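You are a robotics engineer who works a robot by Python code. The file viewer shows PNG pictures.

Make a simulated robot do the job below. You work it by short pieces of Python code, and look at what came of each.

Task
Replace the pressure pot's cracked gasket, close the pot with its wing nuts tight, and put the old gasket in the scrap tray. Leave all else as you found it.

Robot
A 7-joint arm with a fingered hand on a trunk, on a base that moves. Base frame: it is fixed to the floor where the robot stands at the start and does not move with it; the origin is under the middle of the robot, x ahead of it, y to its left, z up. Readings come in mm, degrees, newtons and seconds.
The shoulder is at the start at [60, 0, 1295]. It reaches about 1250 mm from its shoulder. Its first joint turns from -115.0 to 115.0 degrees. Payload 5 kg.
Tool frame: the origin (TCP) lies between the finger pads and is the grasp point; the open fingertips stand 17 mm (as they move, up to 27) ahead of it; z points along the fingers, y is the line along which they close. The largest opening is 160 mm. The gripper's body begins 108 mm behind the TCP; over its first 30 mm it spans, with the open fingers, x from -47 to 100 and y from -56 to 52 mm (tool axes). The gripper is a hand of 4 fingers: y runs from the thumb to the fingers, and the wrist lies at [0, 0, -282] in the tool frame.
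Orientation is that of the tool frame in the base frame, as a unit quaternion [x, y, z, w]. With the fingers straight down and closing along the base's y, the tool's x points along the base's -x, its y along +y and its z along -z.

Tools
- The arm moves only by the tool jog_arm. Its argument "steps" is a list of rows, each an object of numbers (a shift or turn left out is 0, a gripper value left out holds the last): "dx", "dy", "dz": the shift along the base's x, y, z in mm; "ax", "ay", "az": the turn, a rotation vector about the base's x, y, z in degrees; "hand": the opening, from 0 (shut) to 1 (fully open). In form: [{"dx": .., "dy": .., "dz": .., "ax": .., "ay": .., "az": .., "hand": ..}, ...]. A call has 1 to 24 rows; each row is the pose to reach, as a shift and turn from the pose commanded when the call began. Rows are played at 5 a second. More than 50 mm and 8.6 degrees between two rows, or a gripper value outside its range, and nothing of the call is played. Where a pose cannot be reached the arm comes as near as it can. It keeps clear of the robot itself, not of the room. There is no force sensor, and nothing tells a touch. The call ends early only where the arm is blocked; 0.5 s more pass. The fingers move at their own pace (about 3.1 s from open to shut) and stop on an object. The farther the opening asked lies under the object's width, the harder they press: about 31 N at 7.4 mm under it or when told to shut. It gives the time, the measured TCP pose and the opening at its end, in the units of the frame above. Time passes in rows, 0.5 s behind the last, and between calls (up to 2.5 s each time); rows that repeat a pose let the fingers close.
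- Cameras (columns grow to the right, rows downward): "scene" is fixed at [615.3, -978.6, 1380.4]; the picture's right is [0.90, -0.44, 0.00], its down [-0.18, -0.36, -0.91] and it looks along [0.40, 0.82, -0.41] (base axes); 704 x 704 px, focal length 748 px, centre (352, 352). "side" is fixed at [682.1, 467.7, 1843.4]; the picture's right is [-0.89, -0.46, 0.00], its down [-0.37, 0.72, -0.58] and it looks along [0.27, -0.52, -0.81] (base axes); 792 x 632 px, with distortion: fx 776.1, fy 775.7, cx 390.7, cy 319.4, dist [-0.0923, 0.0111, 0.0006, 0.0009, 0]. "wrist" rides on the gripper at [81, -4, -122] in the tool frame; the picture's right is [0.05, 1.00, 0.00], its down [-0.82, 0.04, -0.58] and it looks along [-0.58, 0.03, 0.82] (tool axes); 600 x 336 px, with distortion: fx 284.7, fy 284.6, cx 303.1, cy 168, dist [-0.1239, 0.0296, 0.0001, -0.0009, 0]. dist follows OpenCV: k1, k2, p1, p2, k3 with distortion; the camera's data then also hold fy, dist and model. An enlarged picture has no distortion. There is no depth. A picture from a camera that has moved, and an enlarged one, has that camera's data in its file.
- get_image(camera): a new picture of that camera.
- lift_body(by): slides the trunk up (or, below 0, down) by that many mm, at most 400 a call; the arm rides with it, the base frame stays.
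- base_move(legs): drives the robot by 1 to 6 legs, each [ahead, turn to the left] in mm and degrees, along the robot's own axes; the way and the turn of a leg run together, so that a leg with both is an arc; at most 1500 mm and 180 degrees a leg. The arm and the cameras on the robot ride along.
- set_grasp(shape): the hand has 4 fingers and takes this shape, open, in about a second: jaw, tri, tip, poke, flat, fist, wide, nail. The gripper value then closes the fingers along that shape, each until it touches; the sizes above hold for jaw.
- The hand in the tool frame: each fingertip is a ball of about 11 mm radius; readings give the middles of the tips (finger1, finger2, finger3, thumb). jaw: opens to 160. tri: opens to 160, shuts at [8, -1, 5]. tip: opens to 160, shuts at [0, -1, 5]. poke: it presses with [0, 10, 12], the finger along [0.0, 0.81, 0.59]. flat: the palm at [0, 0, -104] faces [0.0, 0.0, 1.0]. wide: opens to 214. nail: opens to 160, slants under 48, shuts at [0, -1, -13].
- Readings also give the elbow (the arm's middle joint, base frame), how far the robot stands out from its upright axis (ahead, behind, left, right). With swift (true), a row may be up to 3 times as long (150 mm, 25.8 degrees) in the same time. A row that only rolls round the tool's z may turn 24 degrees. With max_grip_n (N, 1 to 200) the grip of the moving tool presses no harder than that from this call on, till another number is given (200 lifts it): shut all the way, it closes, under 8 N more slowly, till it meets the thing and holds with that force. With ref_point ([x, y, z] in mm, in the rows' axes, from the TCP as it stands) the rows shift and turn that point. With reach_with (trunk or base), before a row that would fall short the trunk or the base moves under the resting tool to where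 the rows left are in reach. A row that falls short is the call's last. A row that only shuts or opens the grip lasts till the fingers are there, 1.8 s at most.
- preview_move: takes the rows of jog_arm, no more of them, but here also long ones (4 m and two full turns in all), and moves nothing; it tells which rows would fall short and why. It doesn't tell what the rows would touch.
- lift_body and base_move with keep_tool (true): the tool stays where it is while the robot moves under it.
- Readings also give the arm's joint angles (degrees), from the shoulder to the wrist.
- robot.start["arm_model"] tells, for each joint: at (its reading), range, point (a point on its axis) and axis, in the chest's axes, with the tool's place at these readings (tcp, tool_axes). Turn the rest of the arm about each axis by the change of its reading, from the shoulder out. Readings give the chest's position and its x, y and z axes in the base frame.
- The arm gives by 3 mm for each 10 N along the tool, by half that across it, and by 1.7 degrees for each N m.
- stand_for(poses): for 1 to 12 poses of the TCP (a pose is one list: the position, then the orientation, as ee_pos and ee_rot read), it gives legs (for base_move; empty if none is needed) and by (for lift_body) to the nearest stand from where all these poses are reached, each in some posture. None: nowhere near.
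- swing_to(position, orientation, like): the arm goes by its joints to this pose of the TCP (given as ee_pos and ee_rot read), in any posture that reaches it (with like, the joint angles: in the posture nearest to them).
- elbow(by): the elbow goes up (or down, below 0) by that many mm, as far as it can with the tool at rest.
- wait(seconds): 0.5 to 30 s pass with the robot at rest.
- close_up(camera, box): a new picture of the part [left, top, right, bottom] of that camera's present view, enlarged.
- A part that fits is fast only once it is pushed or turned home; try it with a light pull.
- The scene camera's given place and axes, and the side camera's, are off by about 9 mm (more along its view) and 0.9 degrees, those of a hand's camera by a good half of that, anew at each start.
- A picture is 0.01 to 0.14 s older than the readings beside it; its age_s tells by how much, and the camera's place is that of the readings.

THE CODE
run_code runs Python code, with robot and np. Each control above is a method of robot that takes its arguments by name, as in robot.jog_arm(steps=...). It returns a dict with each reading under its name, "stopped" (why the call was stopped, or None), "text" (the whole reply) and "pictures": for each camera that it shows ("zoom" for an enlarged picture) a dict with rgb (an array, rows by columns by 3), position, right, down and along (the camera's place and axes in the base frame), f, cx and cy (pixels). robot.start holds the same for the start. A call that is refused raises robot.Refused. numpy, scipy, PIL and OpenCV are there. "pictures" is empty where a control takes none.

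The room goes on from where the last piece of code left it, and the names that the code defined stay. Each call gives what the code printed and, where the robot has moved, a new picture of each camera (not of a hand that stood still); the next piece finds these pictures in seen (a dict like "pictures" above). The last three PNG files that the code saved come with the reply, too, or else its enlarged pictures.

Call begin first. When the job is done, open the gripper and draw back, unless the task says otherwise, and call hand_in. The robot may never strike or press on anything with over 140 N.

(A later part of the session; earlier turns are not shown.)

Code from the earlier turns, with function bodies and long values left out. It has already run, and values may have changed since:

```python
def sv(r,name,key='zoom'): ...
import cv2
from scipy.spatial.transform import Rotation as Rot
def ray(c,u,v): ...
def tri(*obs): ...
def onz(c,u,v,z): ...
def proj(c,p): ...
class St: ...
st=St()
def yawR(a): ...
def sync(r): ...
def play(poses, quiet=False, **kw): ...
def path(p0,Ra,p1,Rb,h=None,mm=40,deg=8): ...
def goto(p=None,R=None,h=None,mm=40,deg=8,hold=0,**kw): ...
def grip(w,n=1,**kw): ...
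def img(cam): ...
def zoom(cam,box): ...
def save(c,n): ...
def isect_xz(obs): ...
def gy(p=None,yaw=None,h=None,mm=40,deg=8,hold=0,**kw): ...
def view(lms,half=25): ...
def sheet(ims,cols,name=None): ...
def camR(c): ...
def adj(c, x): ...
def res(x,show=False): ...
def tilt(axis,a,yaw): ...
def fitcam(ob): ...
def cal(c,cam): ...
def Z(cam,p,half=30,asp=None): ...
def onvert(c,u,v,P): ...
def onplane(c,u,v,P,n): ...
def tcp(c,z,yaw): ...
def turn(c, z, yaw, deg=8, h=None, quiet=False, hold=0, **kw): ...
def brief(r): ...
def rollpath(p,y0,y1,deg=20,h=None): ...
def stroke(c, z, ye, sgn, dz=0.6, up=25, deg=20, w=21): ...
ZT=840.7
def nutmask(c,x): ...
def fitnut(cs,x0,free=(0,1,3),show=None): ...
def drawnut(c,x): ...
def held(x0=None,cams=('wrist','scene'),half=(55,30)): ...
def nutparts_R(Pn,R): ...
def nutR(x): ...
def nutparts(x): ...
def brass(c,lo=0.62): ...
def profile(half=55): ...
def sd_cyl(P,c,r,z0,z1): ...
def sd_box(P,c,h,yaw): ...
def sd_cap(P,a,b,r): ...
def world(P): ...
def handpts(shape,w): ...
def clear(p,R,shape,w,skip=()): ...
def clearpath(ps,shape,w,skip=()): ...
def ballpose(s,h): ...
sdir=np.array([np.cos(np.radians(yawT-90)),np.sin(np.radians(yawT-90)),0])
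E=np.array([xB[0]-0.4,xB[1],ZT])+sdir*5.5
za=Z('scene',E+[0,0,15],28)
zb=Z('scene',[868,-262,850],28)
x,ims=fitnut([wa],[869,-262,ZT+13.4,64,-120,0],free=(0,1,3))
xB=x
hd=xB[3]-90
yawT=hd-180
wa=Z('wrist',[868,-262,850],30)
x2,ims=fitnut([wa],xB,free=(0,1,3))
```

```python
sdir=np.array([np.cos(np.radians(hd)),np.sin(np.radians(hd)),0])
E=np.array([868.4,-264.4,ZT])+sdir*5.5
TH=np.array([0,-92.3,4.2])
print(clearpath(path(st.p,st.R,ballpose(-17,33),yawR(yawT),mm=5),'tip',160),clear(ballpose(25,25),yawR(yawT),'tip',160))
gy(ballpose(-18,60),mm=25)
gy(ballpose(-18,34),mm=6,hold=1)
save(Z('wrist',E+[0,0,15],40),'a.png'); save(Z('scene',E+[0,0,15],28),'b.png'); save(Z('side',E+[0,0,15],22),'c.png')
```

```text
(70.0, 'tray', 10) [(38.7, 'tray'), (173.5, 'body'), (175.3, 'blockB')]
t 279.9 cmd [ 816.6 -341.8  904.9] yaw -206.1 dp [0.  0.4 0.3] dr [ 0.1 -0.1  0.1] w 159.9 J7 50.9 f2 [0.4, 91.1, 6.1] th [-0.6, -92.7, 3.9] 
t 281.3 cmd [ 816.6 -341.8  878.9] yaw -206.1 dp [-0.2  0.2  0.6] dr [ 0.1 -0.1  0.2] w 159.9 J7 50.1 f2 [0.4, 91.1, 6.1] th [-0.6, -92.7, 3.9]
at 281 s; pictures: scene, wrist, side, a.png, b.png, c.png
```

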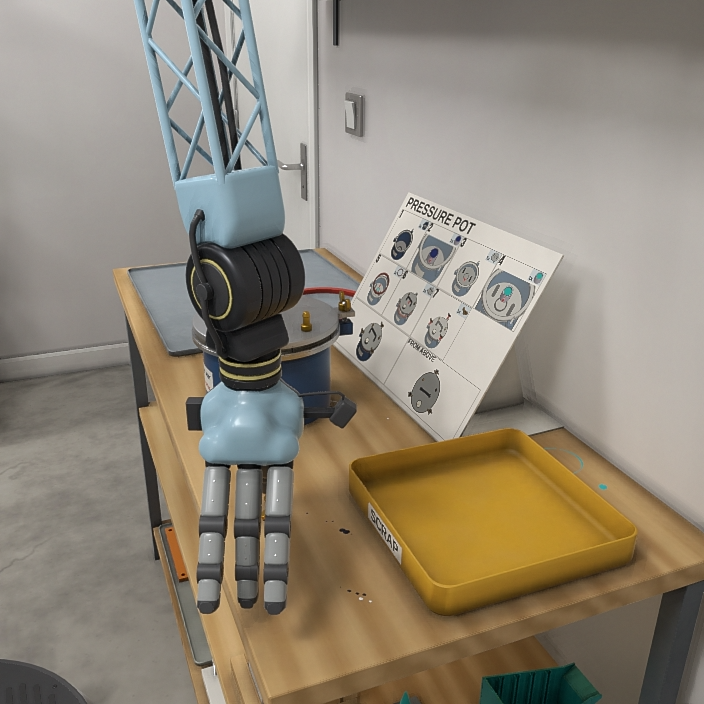

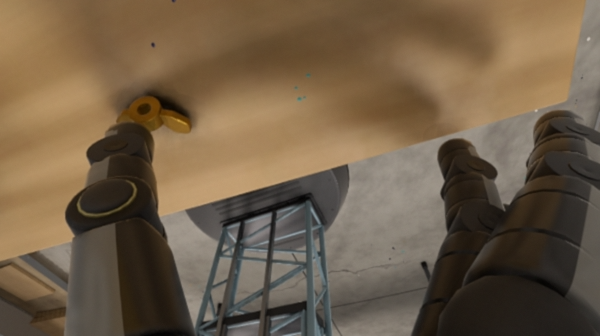

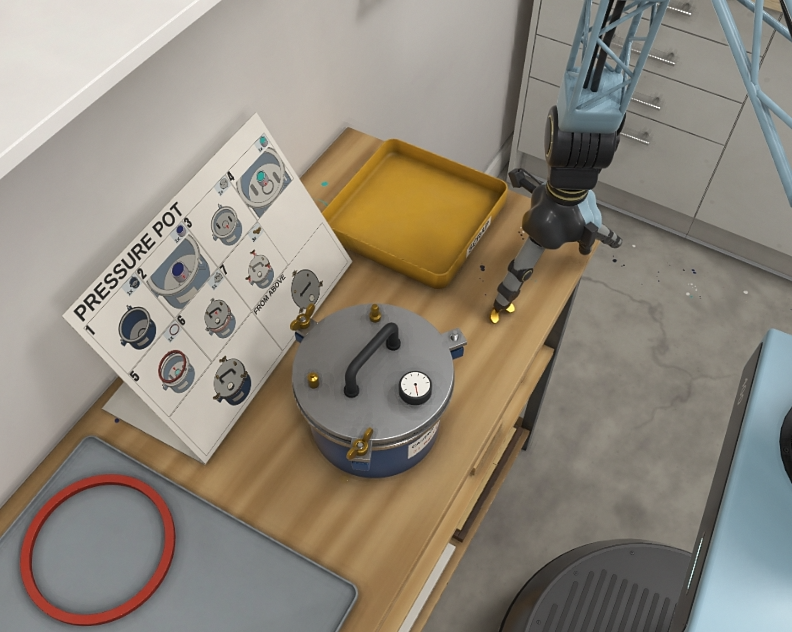

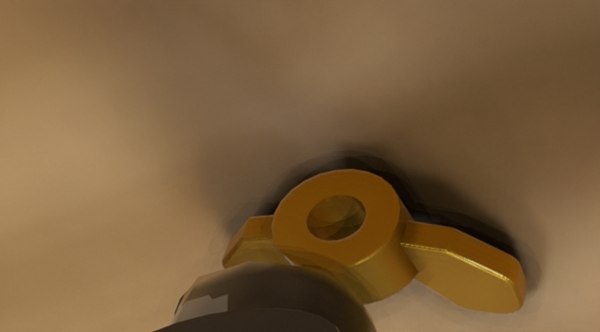

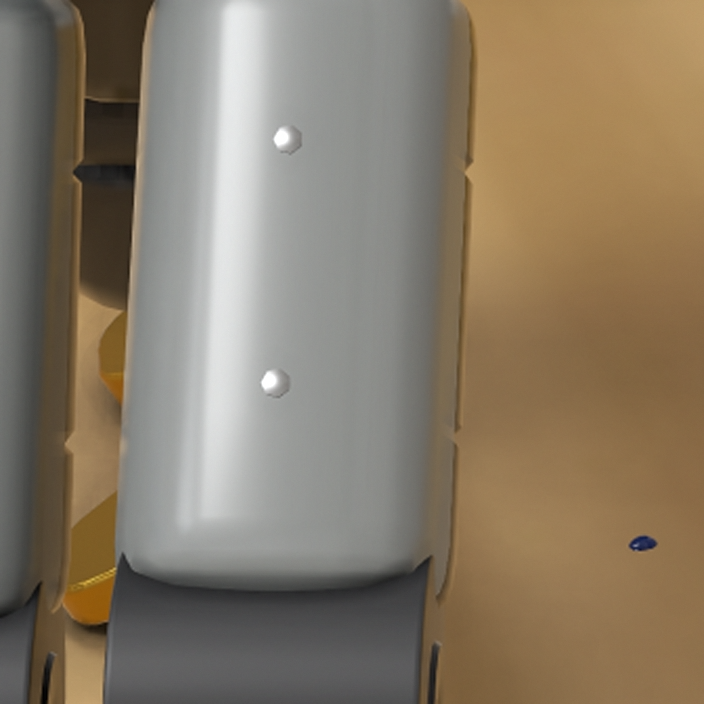

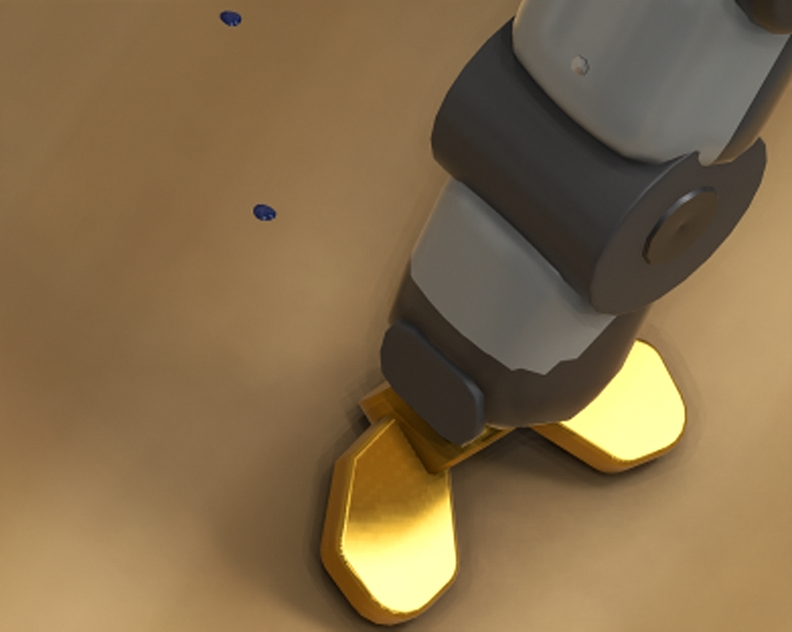

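```python
tr=[(-18,31),(-17,28.5),(-10,27.8),(-2,27.3),(6,27),(13,25.8),(19,23.8),(25,22.5),(32,24),(38,34),(38,60)]
play([(ballpose(s_,h),yawR(yawT),None) for s_,h in tr])
gy([868,-275,925],mm=25)
wa=Z('wrist',E+[0,0,10],40); save(wa,'a.png'); save(Z('side',E+[0,0,15],22),'c.png')
```

```text
t 284.0 cmd [ 866.9 -366.4  904.9] yaw -206.1 dp [-0.7  0.6  0.2] dr [-0.1  0.  -0. ] w 159.9 J7 54.7 f2 [0.4, 91.1, 6.1] th [-0.6, -92.7, 3.9] 
t 285.3 cmd [ 868. -275.  925.] yaw -206.1 dp [-2.2  1.1  0.5] dr [-0.2  0.1 -0. ] w 159.9 J7 59.7 f2 [0.4, 91.1, 6.1] th [-0.6, -92.7, 3.9]
at 285 s; pictures: scene, wrist, side, a.png, c.png
```

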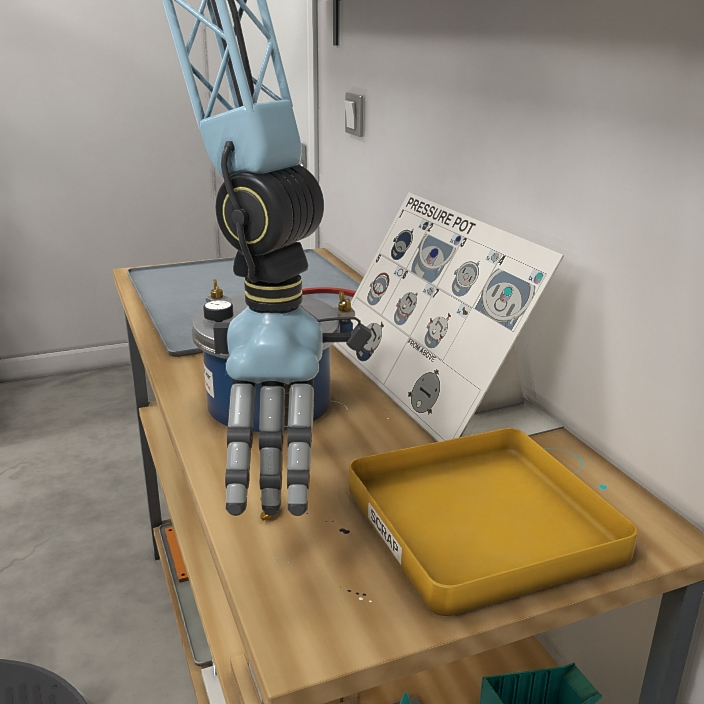

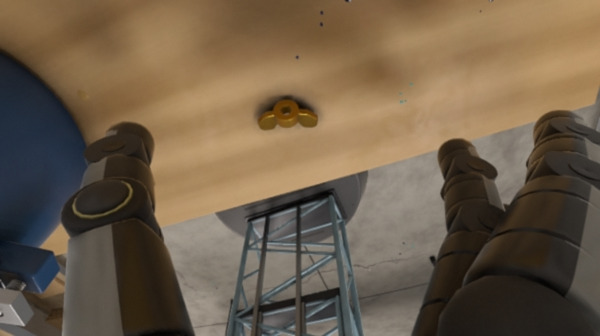

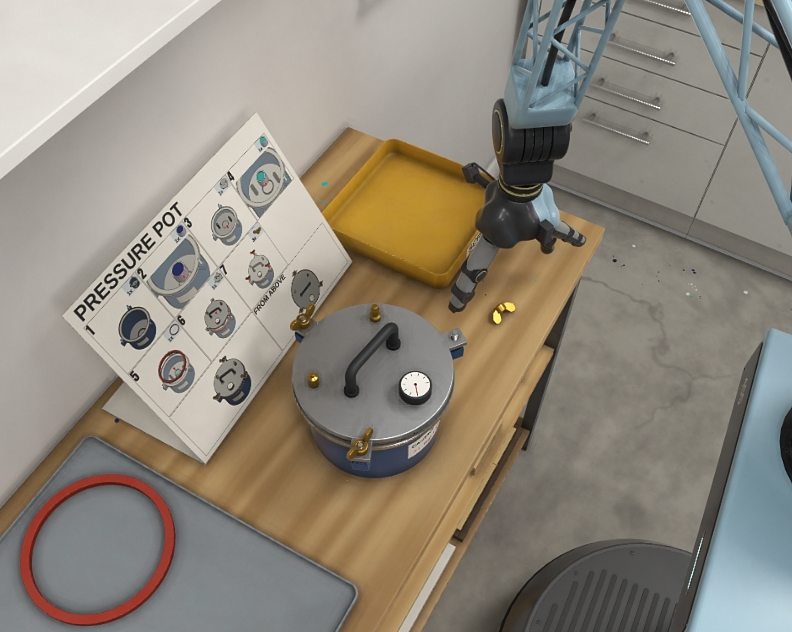

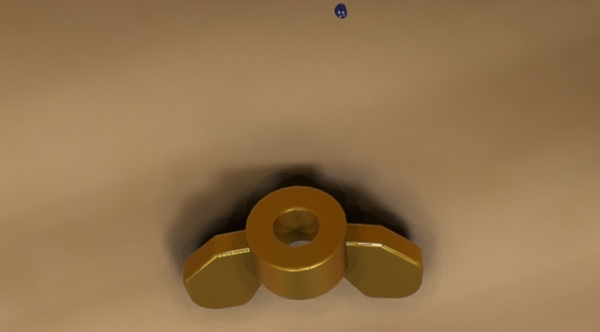

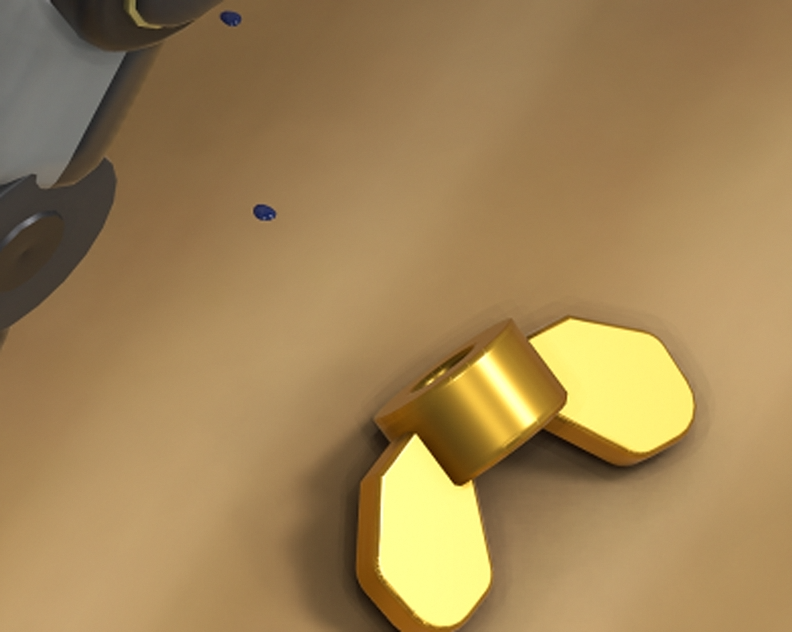

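```python
x,ims=fitnut([wa,Z('side',E+[0,0,10],22)][:1],[865,-262,ZT+13.4,60,-120,0],free=(0,1,3)); print(x); xB=x
hd=xB[3]-90; yawT=hd-180
sdir=np.array([np.cos(np.radians(hd)),np.sin(np.radians(hd)),0]); ldir=np.cross([0,0,1],sdir)
E=np.array([xB[0],xB[1],ZT])+sdir*5.5
RB=11.1
def handR(beta): return Rot.from_rotvec(ldir*np.radians(beta))*yawR(yawT)   # beta>0: top toward +s
def bp(s,h,beta,l=0):
    R=handR(beta); return (E+sdir*s+ldir*l+[0,0,h]-R.apply(TH),R,None)
def ballat(phi,a,nrm=None,press=0):
    f=np.radians(phi); A=np.array([-np.cos(f),np.sin(f)]); N=np.array([np.sin(f),np.cos(f)])
    c=(np.array([-10.3,0])+A*(a-10.3) if phi<0 else A*a)+N*18.6
    n=f if nrm is None else np.radians(nrm)
    b=c+RB*np.array([np.sin(n),np.cos(n)]); return b[0],b[1]-press
def look(phi):
    cs=[Z('wrist',E+[0,0,12],38),Z('side',E+[0,0,12],22)]
    f=np.radians(phi); c=(np.array([-10.3,0])+10.3*np.array([np.cos(f),-np.sin(f)]) if phi<0 else np.zeros(2))+9.3*np.array([np.sin(f),np.cos(f)])
    p0=E+sdir*c[0]+[0,0,c[1]]
    return cs,[*p0,hd+90,-90+phi,0]
s0,h0=ballat(-30,0.3,-12); print(s0,h0)
goto(*bp(s0,60,20)[:2],mm=25); st.yaw=yawT
goto(*bp(s0,h0+2,20)[:2],mm=8)
s1,h1=ballat(0,2.5,press=1.5); s2,h2=ballat(-15,0.3,-12,press=1.2)
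play([bp(s0,h0-1,20),bp(s2,h2,20),bp(s1,h1,20)])
cs,x0=look(0); im1=[drawnut(c,x0) for c in cs]
save(im1[0],'a.png'); save(im1[1],'b.png')
```

```text
[ 866.08 -262.    854.1    71.08 -120.      0.  ]
-13.24756573023274 31.965510878535802
t 286.7 cmd [ 830.2 -347.3  904.6] yaw -206.1 dp [-0.3  0.1  2.3] dr [0.  0.3 0.1] w 159.9 J7 59.6 f2 [0.4, 91.1, 6.1] th [-0.6, -92.7, 3.9] 
t 287.8 cmd [ 830.2 -347.3  878.6] yaw -198.9 dp [ 0.7 -0.9 -0.1] dr [0.  0.4 0.1] w 159.9 J7 59.5 f2 [0.4, 91.1, 6.1] th [-0.6, -92.7, 3.9] 
t 288.8 cmd [ 840.3 -350.7  872.8] yaw -198.9 dp [0.1 0.9 0.5] dr [0.1 0.4 0.1] w 159.4 J7 59.8 f2 [0.4, 91.1, 6.1] th [-0.6, -92.7, 3.9]
at 289 s; pictures: scene, wrist, side, a.png, b.png
```

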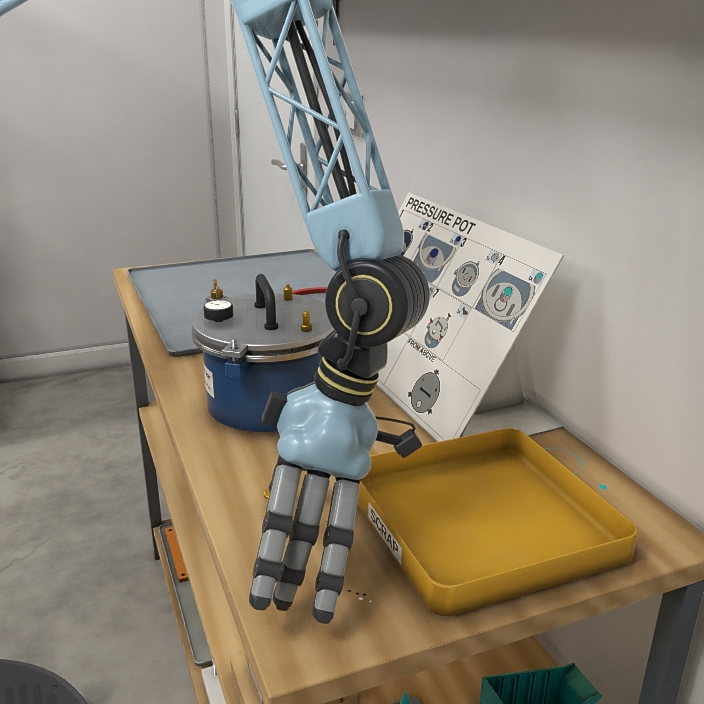

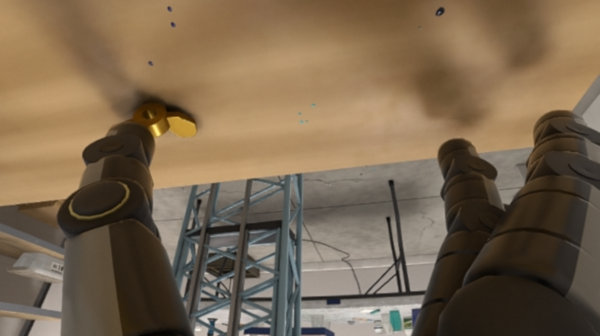

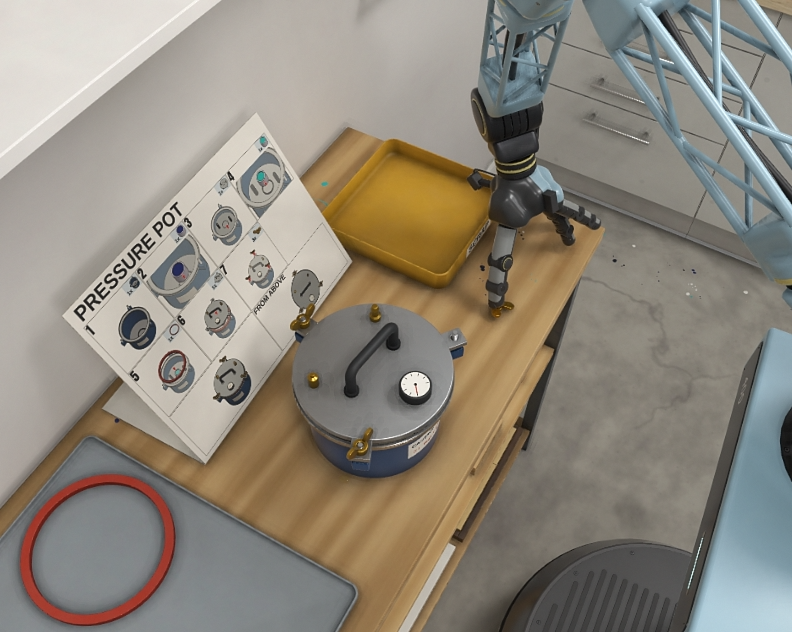

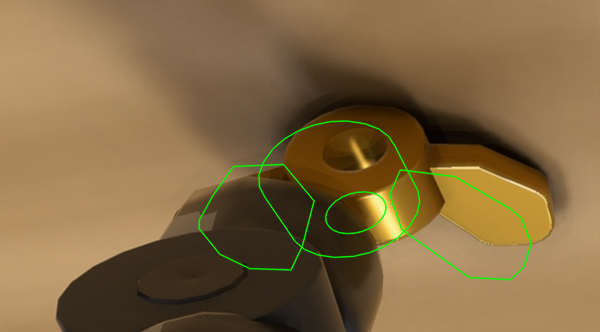

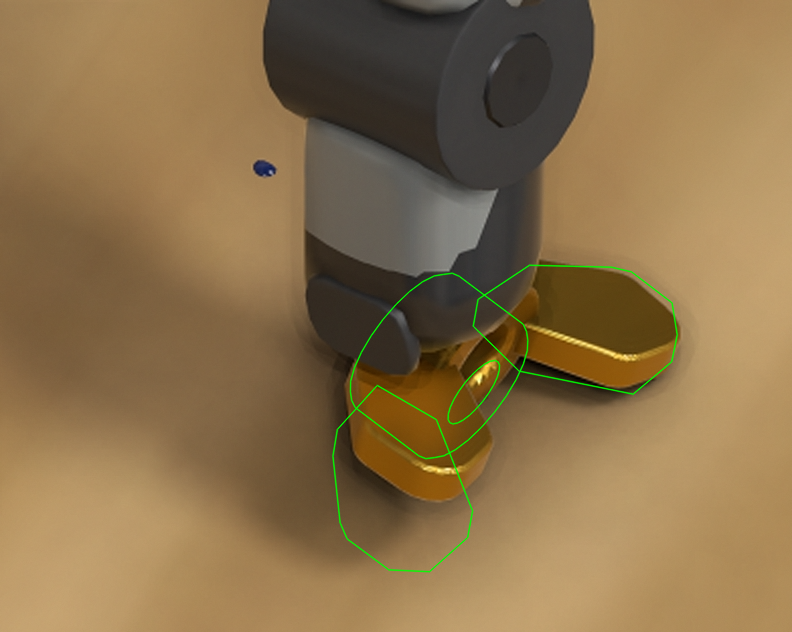

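```python
play([bp(s1+0.5,h1+1,20),bp(s1+1,h1+2,20),bp(s1+1.5,h1+4,20),bp(s1+2,h1+15,20),bp(s1+2,h1+40,20)])
goto([862,-280,935],yawR(yawT)); st.yaw=yawT
wa=Z('wrist',E+[0,0,10],36)
x,ims=fitnut([wa],[E[0]-1,E[1]-3,ZT+9.3,hd+90,-90,-19],free=(0,1,3,5)); print(x); xB=x
save(ims[0],'a.png')
save(Z('side',[860,235,843],30),'b.png'); save(Z('scene',[860,235,843],25),'c.png')
```

```text
t 290.3 cmd [ 842.2 -351.4  912.8] yaw -198.9 dp [ 0.8 -0.   0.2] dr [-0.   0.2 -0.1] w 159.2 J7 60.0 f2 [0.4, 91.1, 6.1] th [-0.6, -92.7, 3.9] 
t 291.6 cmd [ 862. -280.  935.] yaw -198.9 dp [1.5 1.2 0.7] dr [-0.2  0.2  0.2] w 159.2 J7 54.4 f2 [0.4, 91.1, 6.1] th [-0.6, -92.7, 3.9] 
[ 866.19 -274.17  850.     -5.81  -90.    -61.15]
at 292 s; pictures: scene, wrist, side, a.png, b.png, c.png
```

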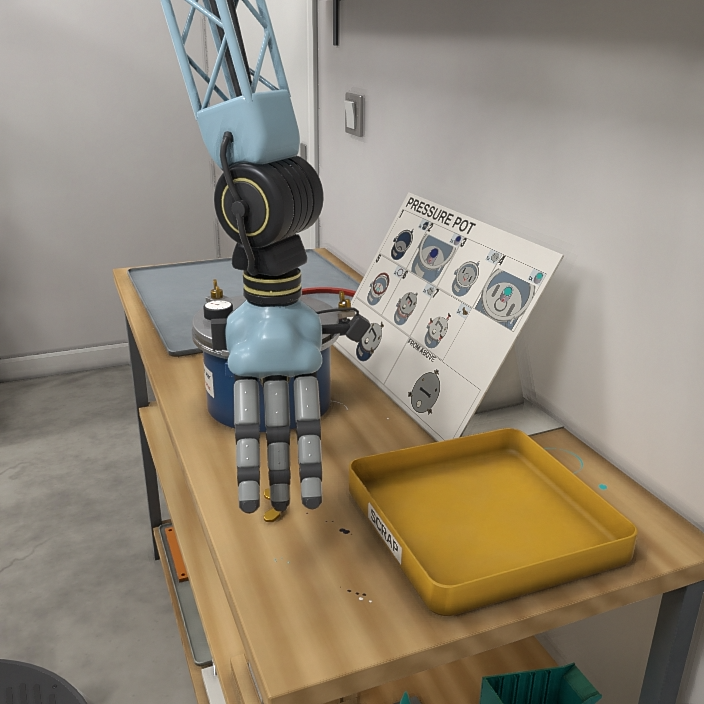

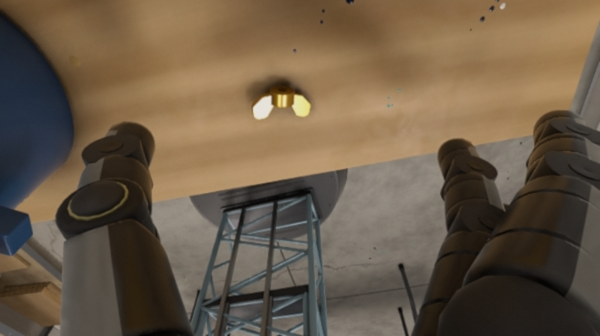

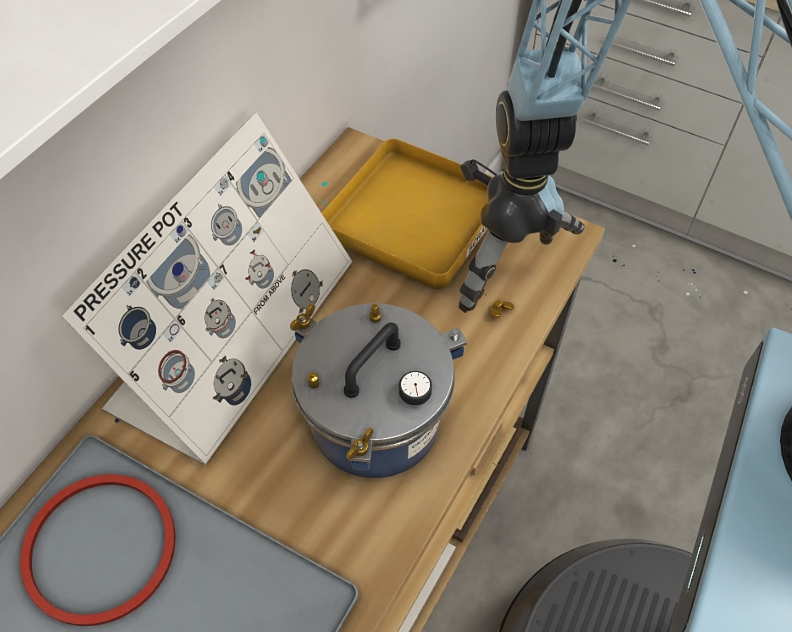

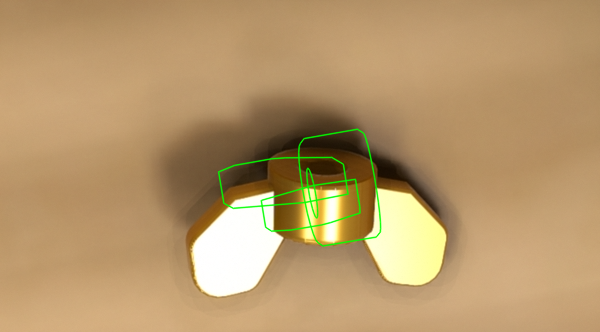

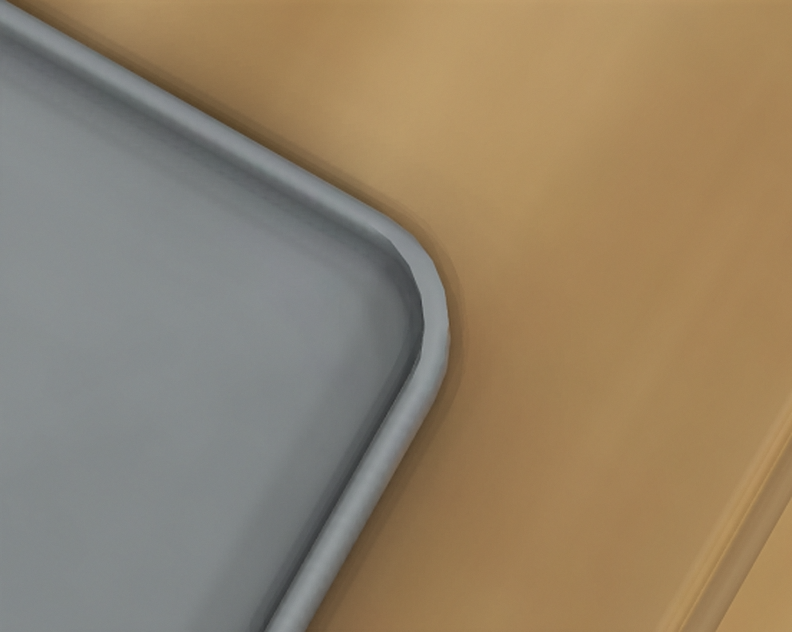

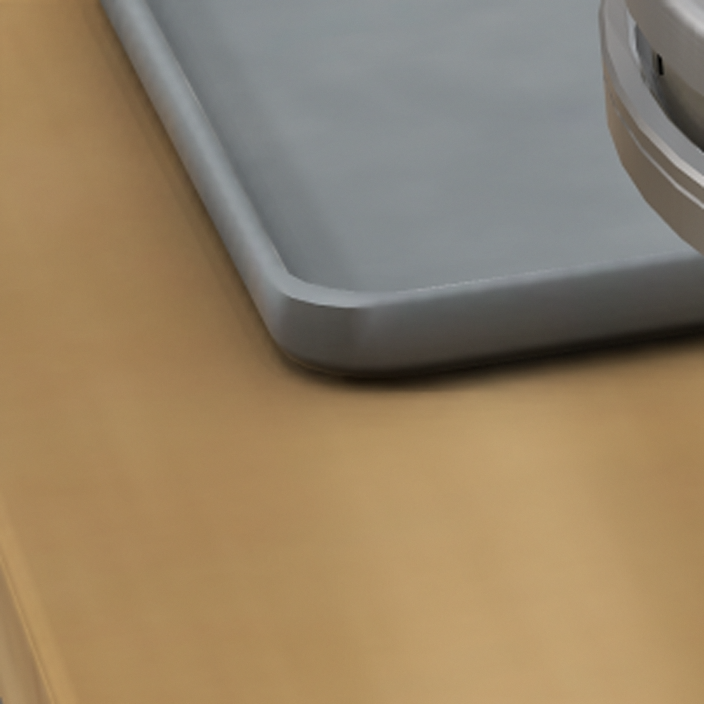

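```python
def brass(c,lo=0.62):
    h=cv2.cvtColor(cv2.GaussianBlur(c['rgb'],(0,0),1),cv2.COLOR_RGB2HSV).astype(float)
    sat=h[...,1]/255; m=np.clip((sat-lo)/0.10,0,1)*((h[...,0]>8)&(h[...,0]<32))
    rgb=c['rgb'].astype(int); m=np.maximum(m,((rgb[...,0]>245)&(rgb[...,1]>215)&(rgb[...,2]<rgb[...,0]-12))*1.0)
    dark=(h[...,2]<125)&(sat<0.40)
    return m,np.where(dark,0.15,1.0)
gy([850,-290,960],h=32/160.)
gy([865,-265,960],70,deg=8)
gy([865,-265,900],70,mm=20)
wa=Z('wrist',E+[0,0,10],40)
x,ims=fitnut([wa],[E[0]-1,E[1]-3,ZT+9.3,hd+90,-90,-19],free=(0,1,3,5)); print(x); xB=x
save(ims[0],'a.png')
```

```text
t 292.4 cmd [ 850. -290.  960.] yaw -198.9 dp [ 1.  -0.3  0.2] dr [-0.1  0.1  0.2] w 135.2 J7 53.6 f2 [0.4, 74.2, 6.6] th [0.3, -76.4, 4.9] 
t 300.3 cmd [ 865. -265.  960.] yaw 70 dp [-0.3 -0.1 -0.4] dr [-0.  -0.2 -0.1] w 32.1 J7 -134.0 f2 [0.1, 27.3, 6.0] th [0.4, -28.6, 4.0] 
t 301.6 cmd [ 865. -265.  900.] yaw 70 dp [ 0.3  1.3 -0.1] dr [ 0.   0.2 -0. ] w 32.1 J7 -128.1 f2 [0.1, 27.3, 6.0] th [0.4, -28.6, 4.0] 
[ 872.41 -268.33  850.     70.92  -90.     -5.69]
at 302 s; pictures: scene, wrist, side, a.png
```

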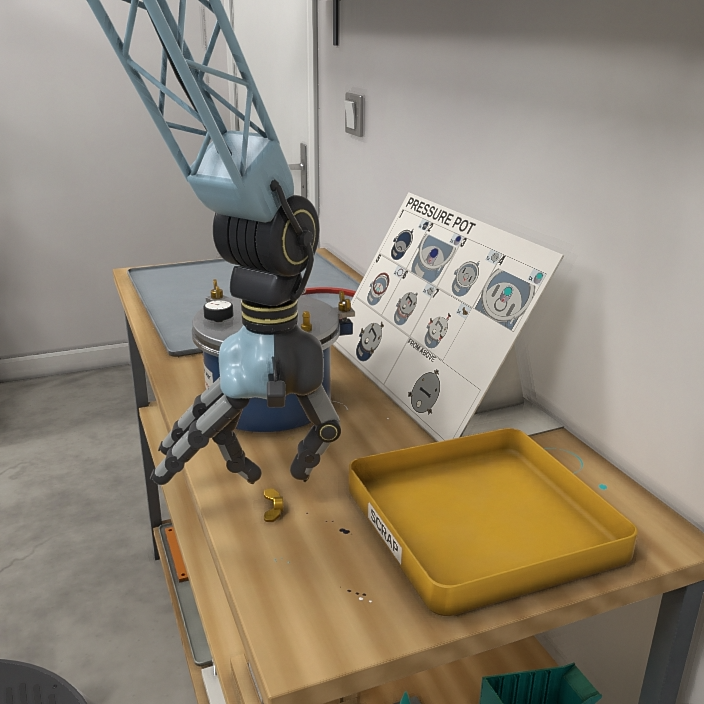

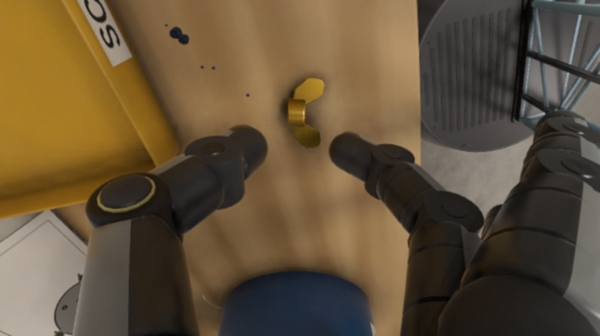

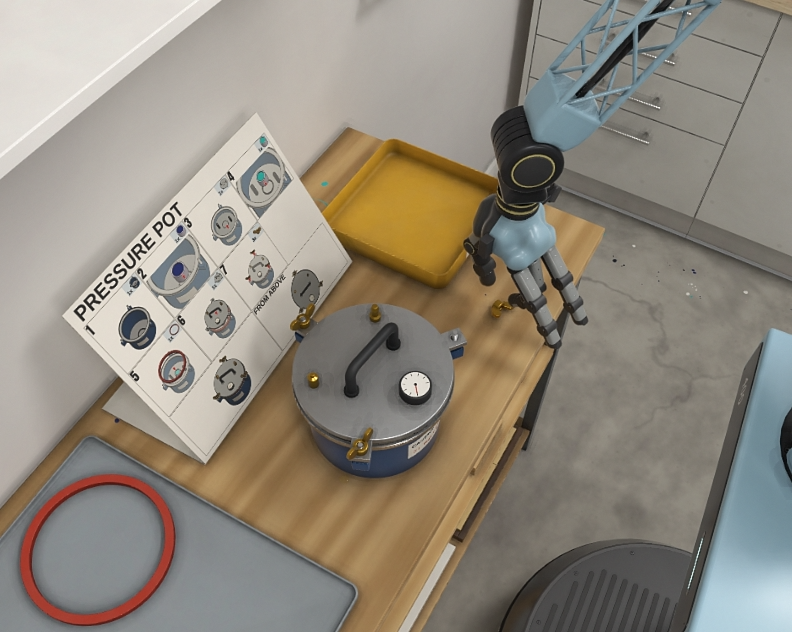

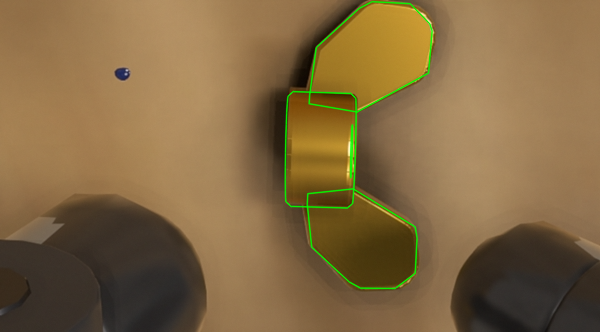

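```python
ax=nutR(xB).apply([0,0,1]); cB=xB[:3]+ax*5.5
gy(tcp(cB,880,71),71,mm=10)
gy(tcp(cB,860,71),mm=6)
grip(6,n=4,max_grip_n=8)
ims=[Z('scene',cB,20)['rgb'][150:550]]
gy(st.p+[0,0,5],mm=5)
ims.append(Z('scene',cB,20)['rgb'][150:550])
for t in(2,3):
    r=robot.wait(seconds=t); print(r['time'],r['gripper_width']); ims.append(Z('scene',cB,20)['rgb'][150:550])
sheet(ims,2,'a.png'); save(Z('wrist',cB,50),'b.png')
```

```text
t 302.6 cmd [ 866.4 -266.2  880. ] yaw 71 dp [0.2 1.  0. ] dr [ 0.2  0.1 -0.1] w 32.1 J7 -127.7 f2 [0.1, 27.3, 6.0] th [0.4, -28.6, 4.0] 
t 303.8 cmd [ 866.4 -266.2  860. ] yaw 71 dp [0.1 0.1 0.5] dr [ 0.3  0.2 -0.1] w 32.1 J7 -125.4 f2 [0.1, 27.3, 6.0] th [0.4, -28.6, 4.0] 
t 305.8 cmd [ 866.4 -266.2  860. ] yaw 71 dp [0.2 0.4 0.6] dr [ 0.2  0.1 -0.1] w 9.6 J7 -125.4 f2 [0.3, 13.3, 6.2] th [-0.3, -15.9, 3.0] 
t 306.5 cmd [ 866.4 -266.2  865. ] yaw 71 dp [ 0.6 -0.8 -0.5] dr [ 0.2  0.1 -0.1] w 9.6 J7 -125.9 f2 [0.3, 13.3, 6.2] th [-0.3, -15.9, 3.0] 
308.5 9.6
311.5 9.6
at 312 s; pictures: scene, wrist, side, a.png, b.png
```

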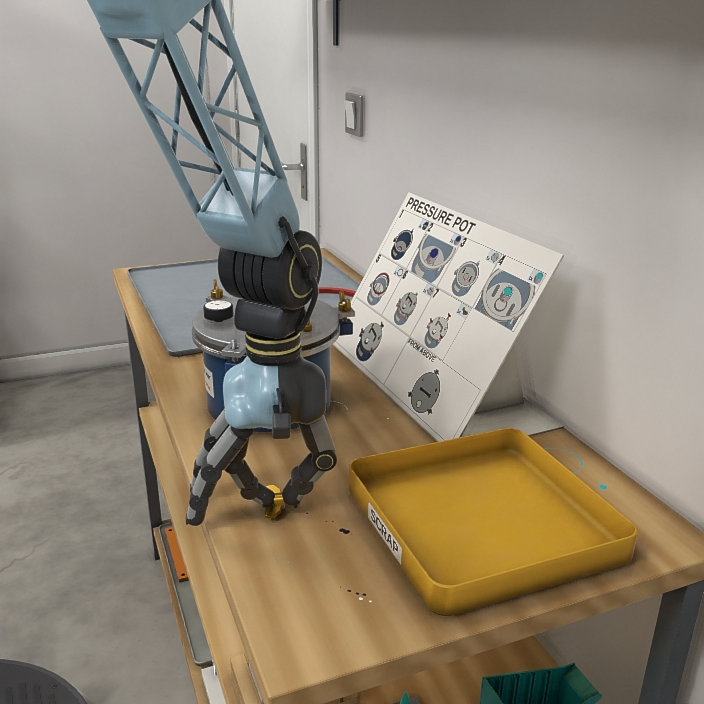

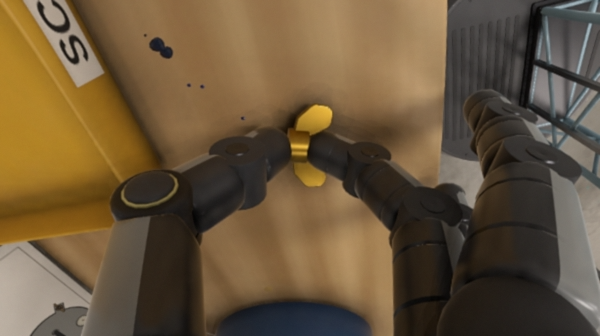

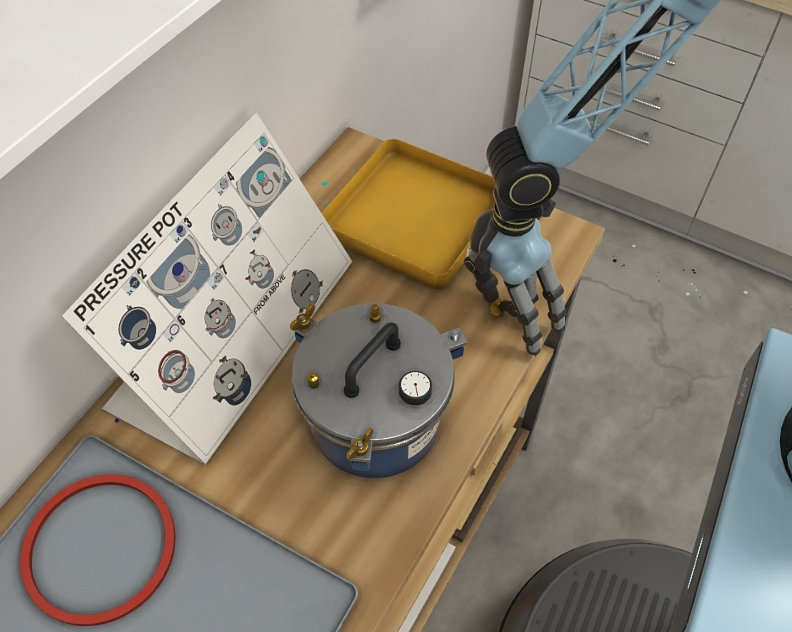

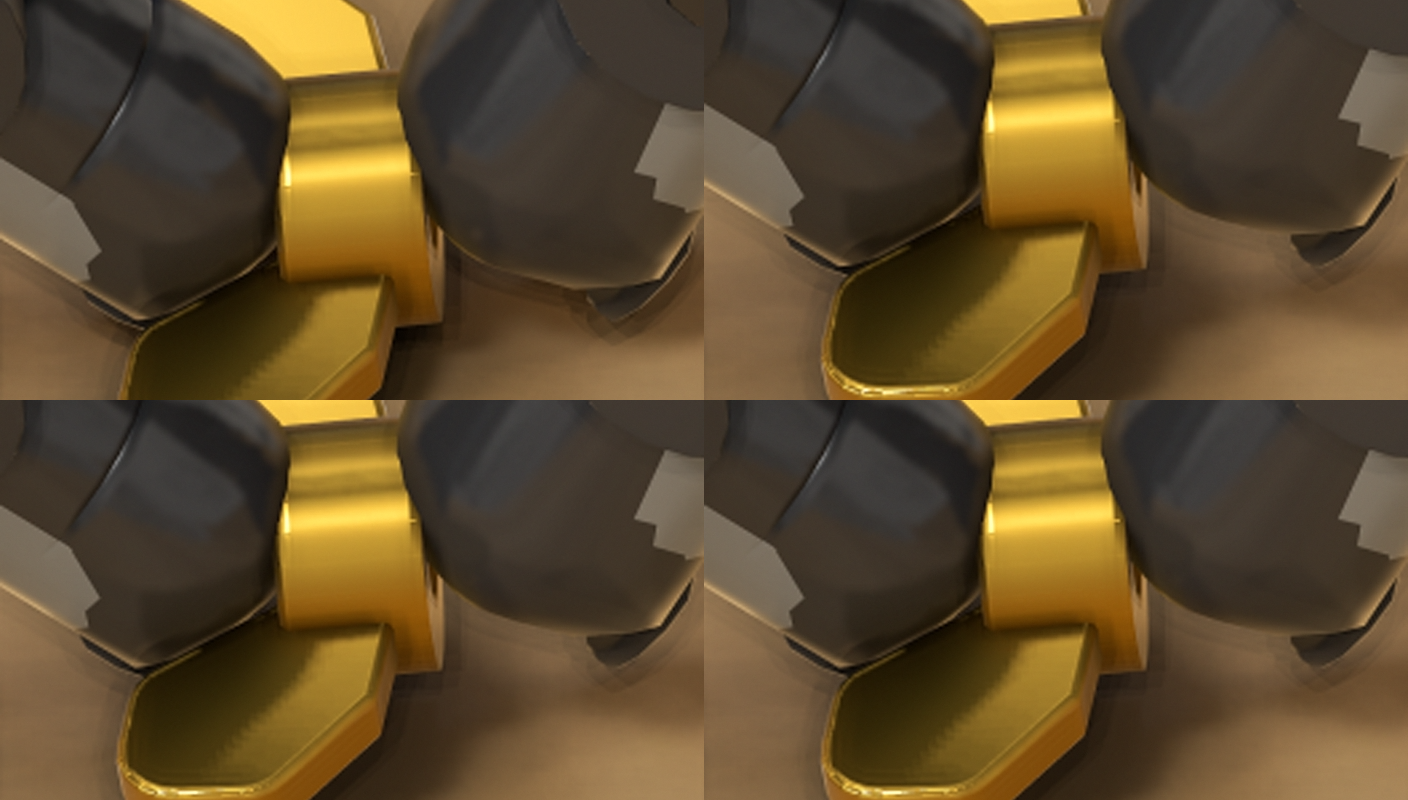

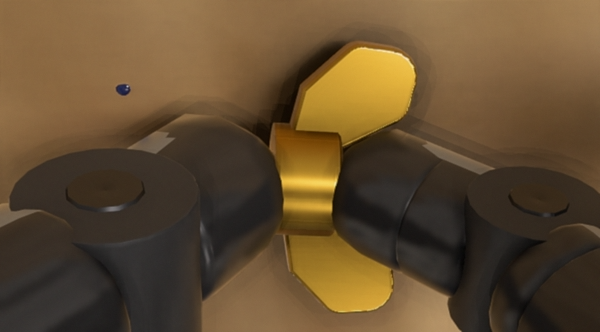

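```python
print(st.r['fingertips'])
ps=path(st.p,st.R,[880,-250,1085],yawR(71),mm=20)
print(clearpath(ps,'tip',10), clearpath(path([880,-250,1085],yawR(71),[930,330,1085],yawR(-90),mm=10),'tip',10))
gy([880,-250,1085],71,mm=25)
w1=Z('wrist',st.p+[0,0,-10],50)
gy([930,330,1085],-90,mm=25,deg=7)
gy([915,330,875],-90,mm=25)
w2=Z('wrist',st.p+[0,0,-10],50); z2=Z('scene',st.p+[0,0,-20],30); z3=Z('side',st.p+[0,0,-20],40)
sheet([w1['rgb'],w2['rgb']],2,'a.png'); save(z2,'b.png'); save(z3,'c.png')
```

```text
[[29.8, 95.0, 4.2], [0.3, 13.3, 6.2], [-30.3, 98.5, 2.9], [-0.3, -15.9, 3.0]]
(41.1, 'tray', 0) (45.1, 'handle', 22)
t 313.8 cmd [ 880. -250. 1085.] yaw 71 dp [-0.8 -0.8  0.8] dr [ 0.2  0.1 -0.1] w 9.5 J7 -145.7 f2 [0.3, 13.3, 6.2] th [-0.3, -15.9, 3.0] 
t 319.1 cmd [ 930.  330. 1085.] yaw -90 dp [ 0.2 -0.1  0.7] dr [-0.3 -0.  -0. ] w 10.4 J7 47.5 f2 [-0.2, 13.6, 4.6] th [-0.8, -17.6, 3.3] 
t 321.4 cmd [915. 330. 875.] yaw -90 dp [0.6 2.  2.1] dr [-0.2 -0.   0.1] w 10.4 J7 54.3 f2 [-0.2, 13.6, 4.6] th [-0.8, -17.6, 3.3]
at 321 s; pictures: scene, wrist, side, a.png, b.png, c.png
```

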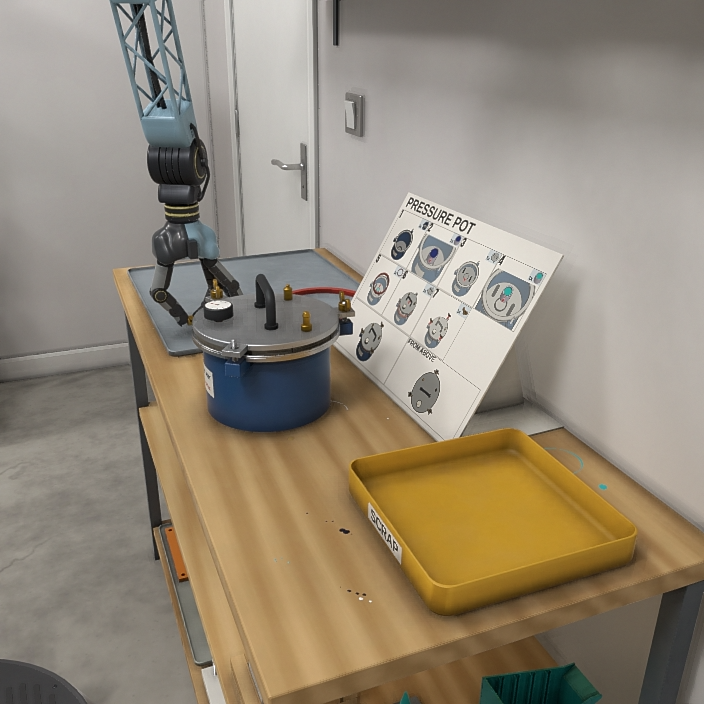

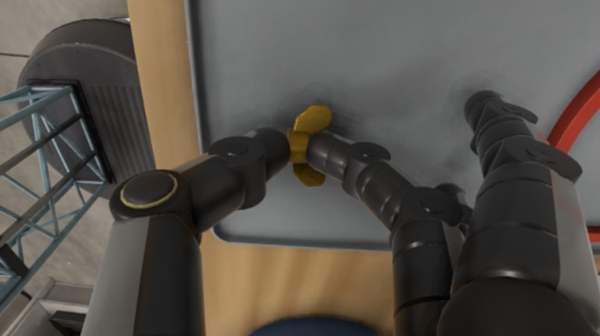

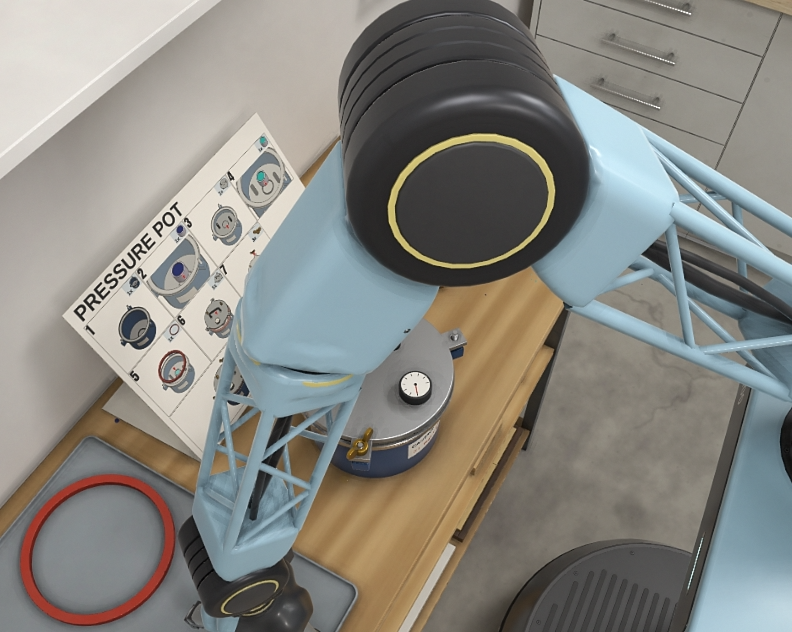

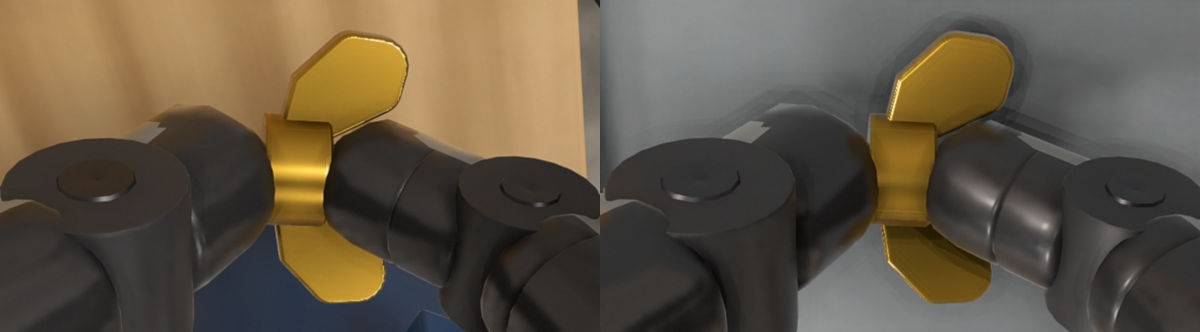

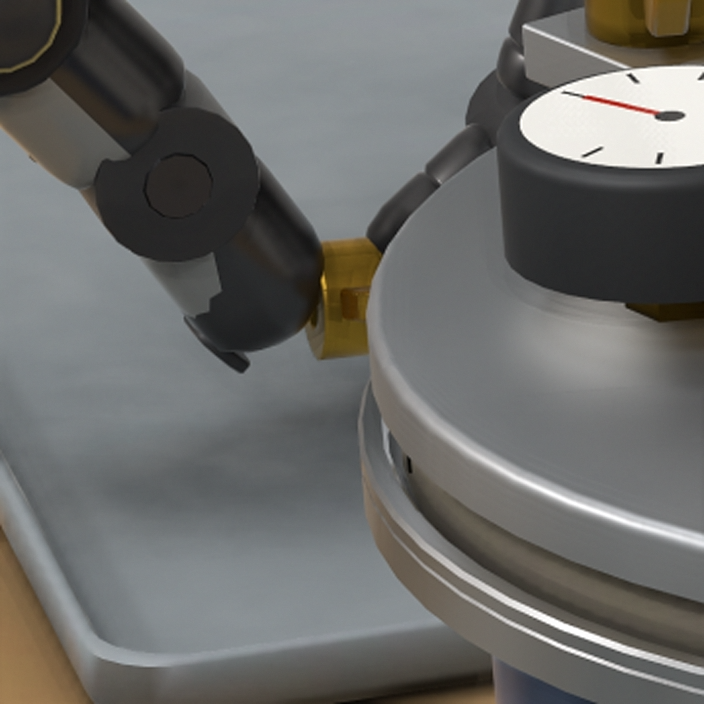

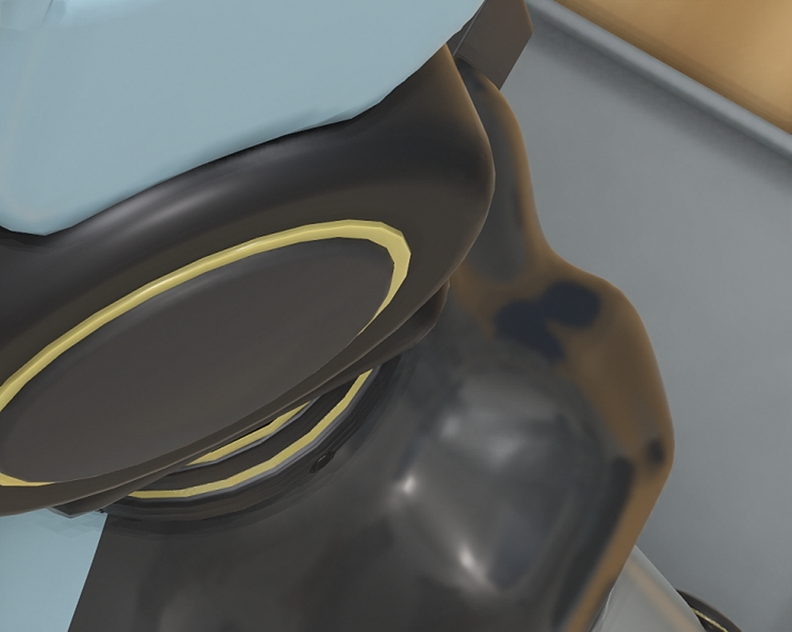

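```python
gy([901,310,872],-90,mm=10)
box=None; c0=cal(img('scene'),'scene'); u,w=proj(c0,[895,310,855])[0]; box=[u-22,w-22,u+22,w+22]
ims=[]
for z_ in(869,867,865.5,864,863,862):
    gy([901,310,z_],mm=2,quiet=True); c=zoom('scene',box); m,_=brass(c); m[:,470:]=0
    ys=np.nonzero(m>0.5)[0]; print(z_,st.r['ee_pos'],round(ys.mean(),1),np.percentile(ys,99.5)); ims.append(cv2.resize(c['rgb'],(400,400)))
    if len(ims)>2 and abs(ys.mean()-last)<3: break
    last=ys.mean()
sheet(ims,3,'a.png');
```

```text
t 322.4 cmd [901. 310. 872.] yaw -90 dp [-0.9 -0.1  1. ] dr [-0.2 -0.1  0.1] w 10.4 J7 54.3 f2 [-0.2, 13.6, 4.6] th [-0.8, -17.6, 3.3] 
869 [900.5, 310.5, 870.9] 304.1 377.0
867 [901.2, 311.8, 868.0] 322.4 395.0
865.5 [900.9, 309.0, 866.5] 335.6 408.0
864 [900.1, 311.6, 865.7] 347.7 420.0
863 [899.3, 311.3, 862.7] 354.3 427.0
862 [901.7, 311.3, 862.4] 353.3 426.0
at 326 s; pictures: scene, wrist, side, a.png
```

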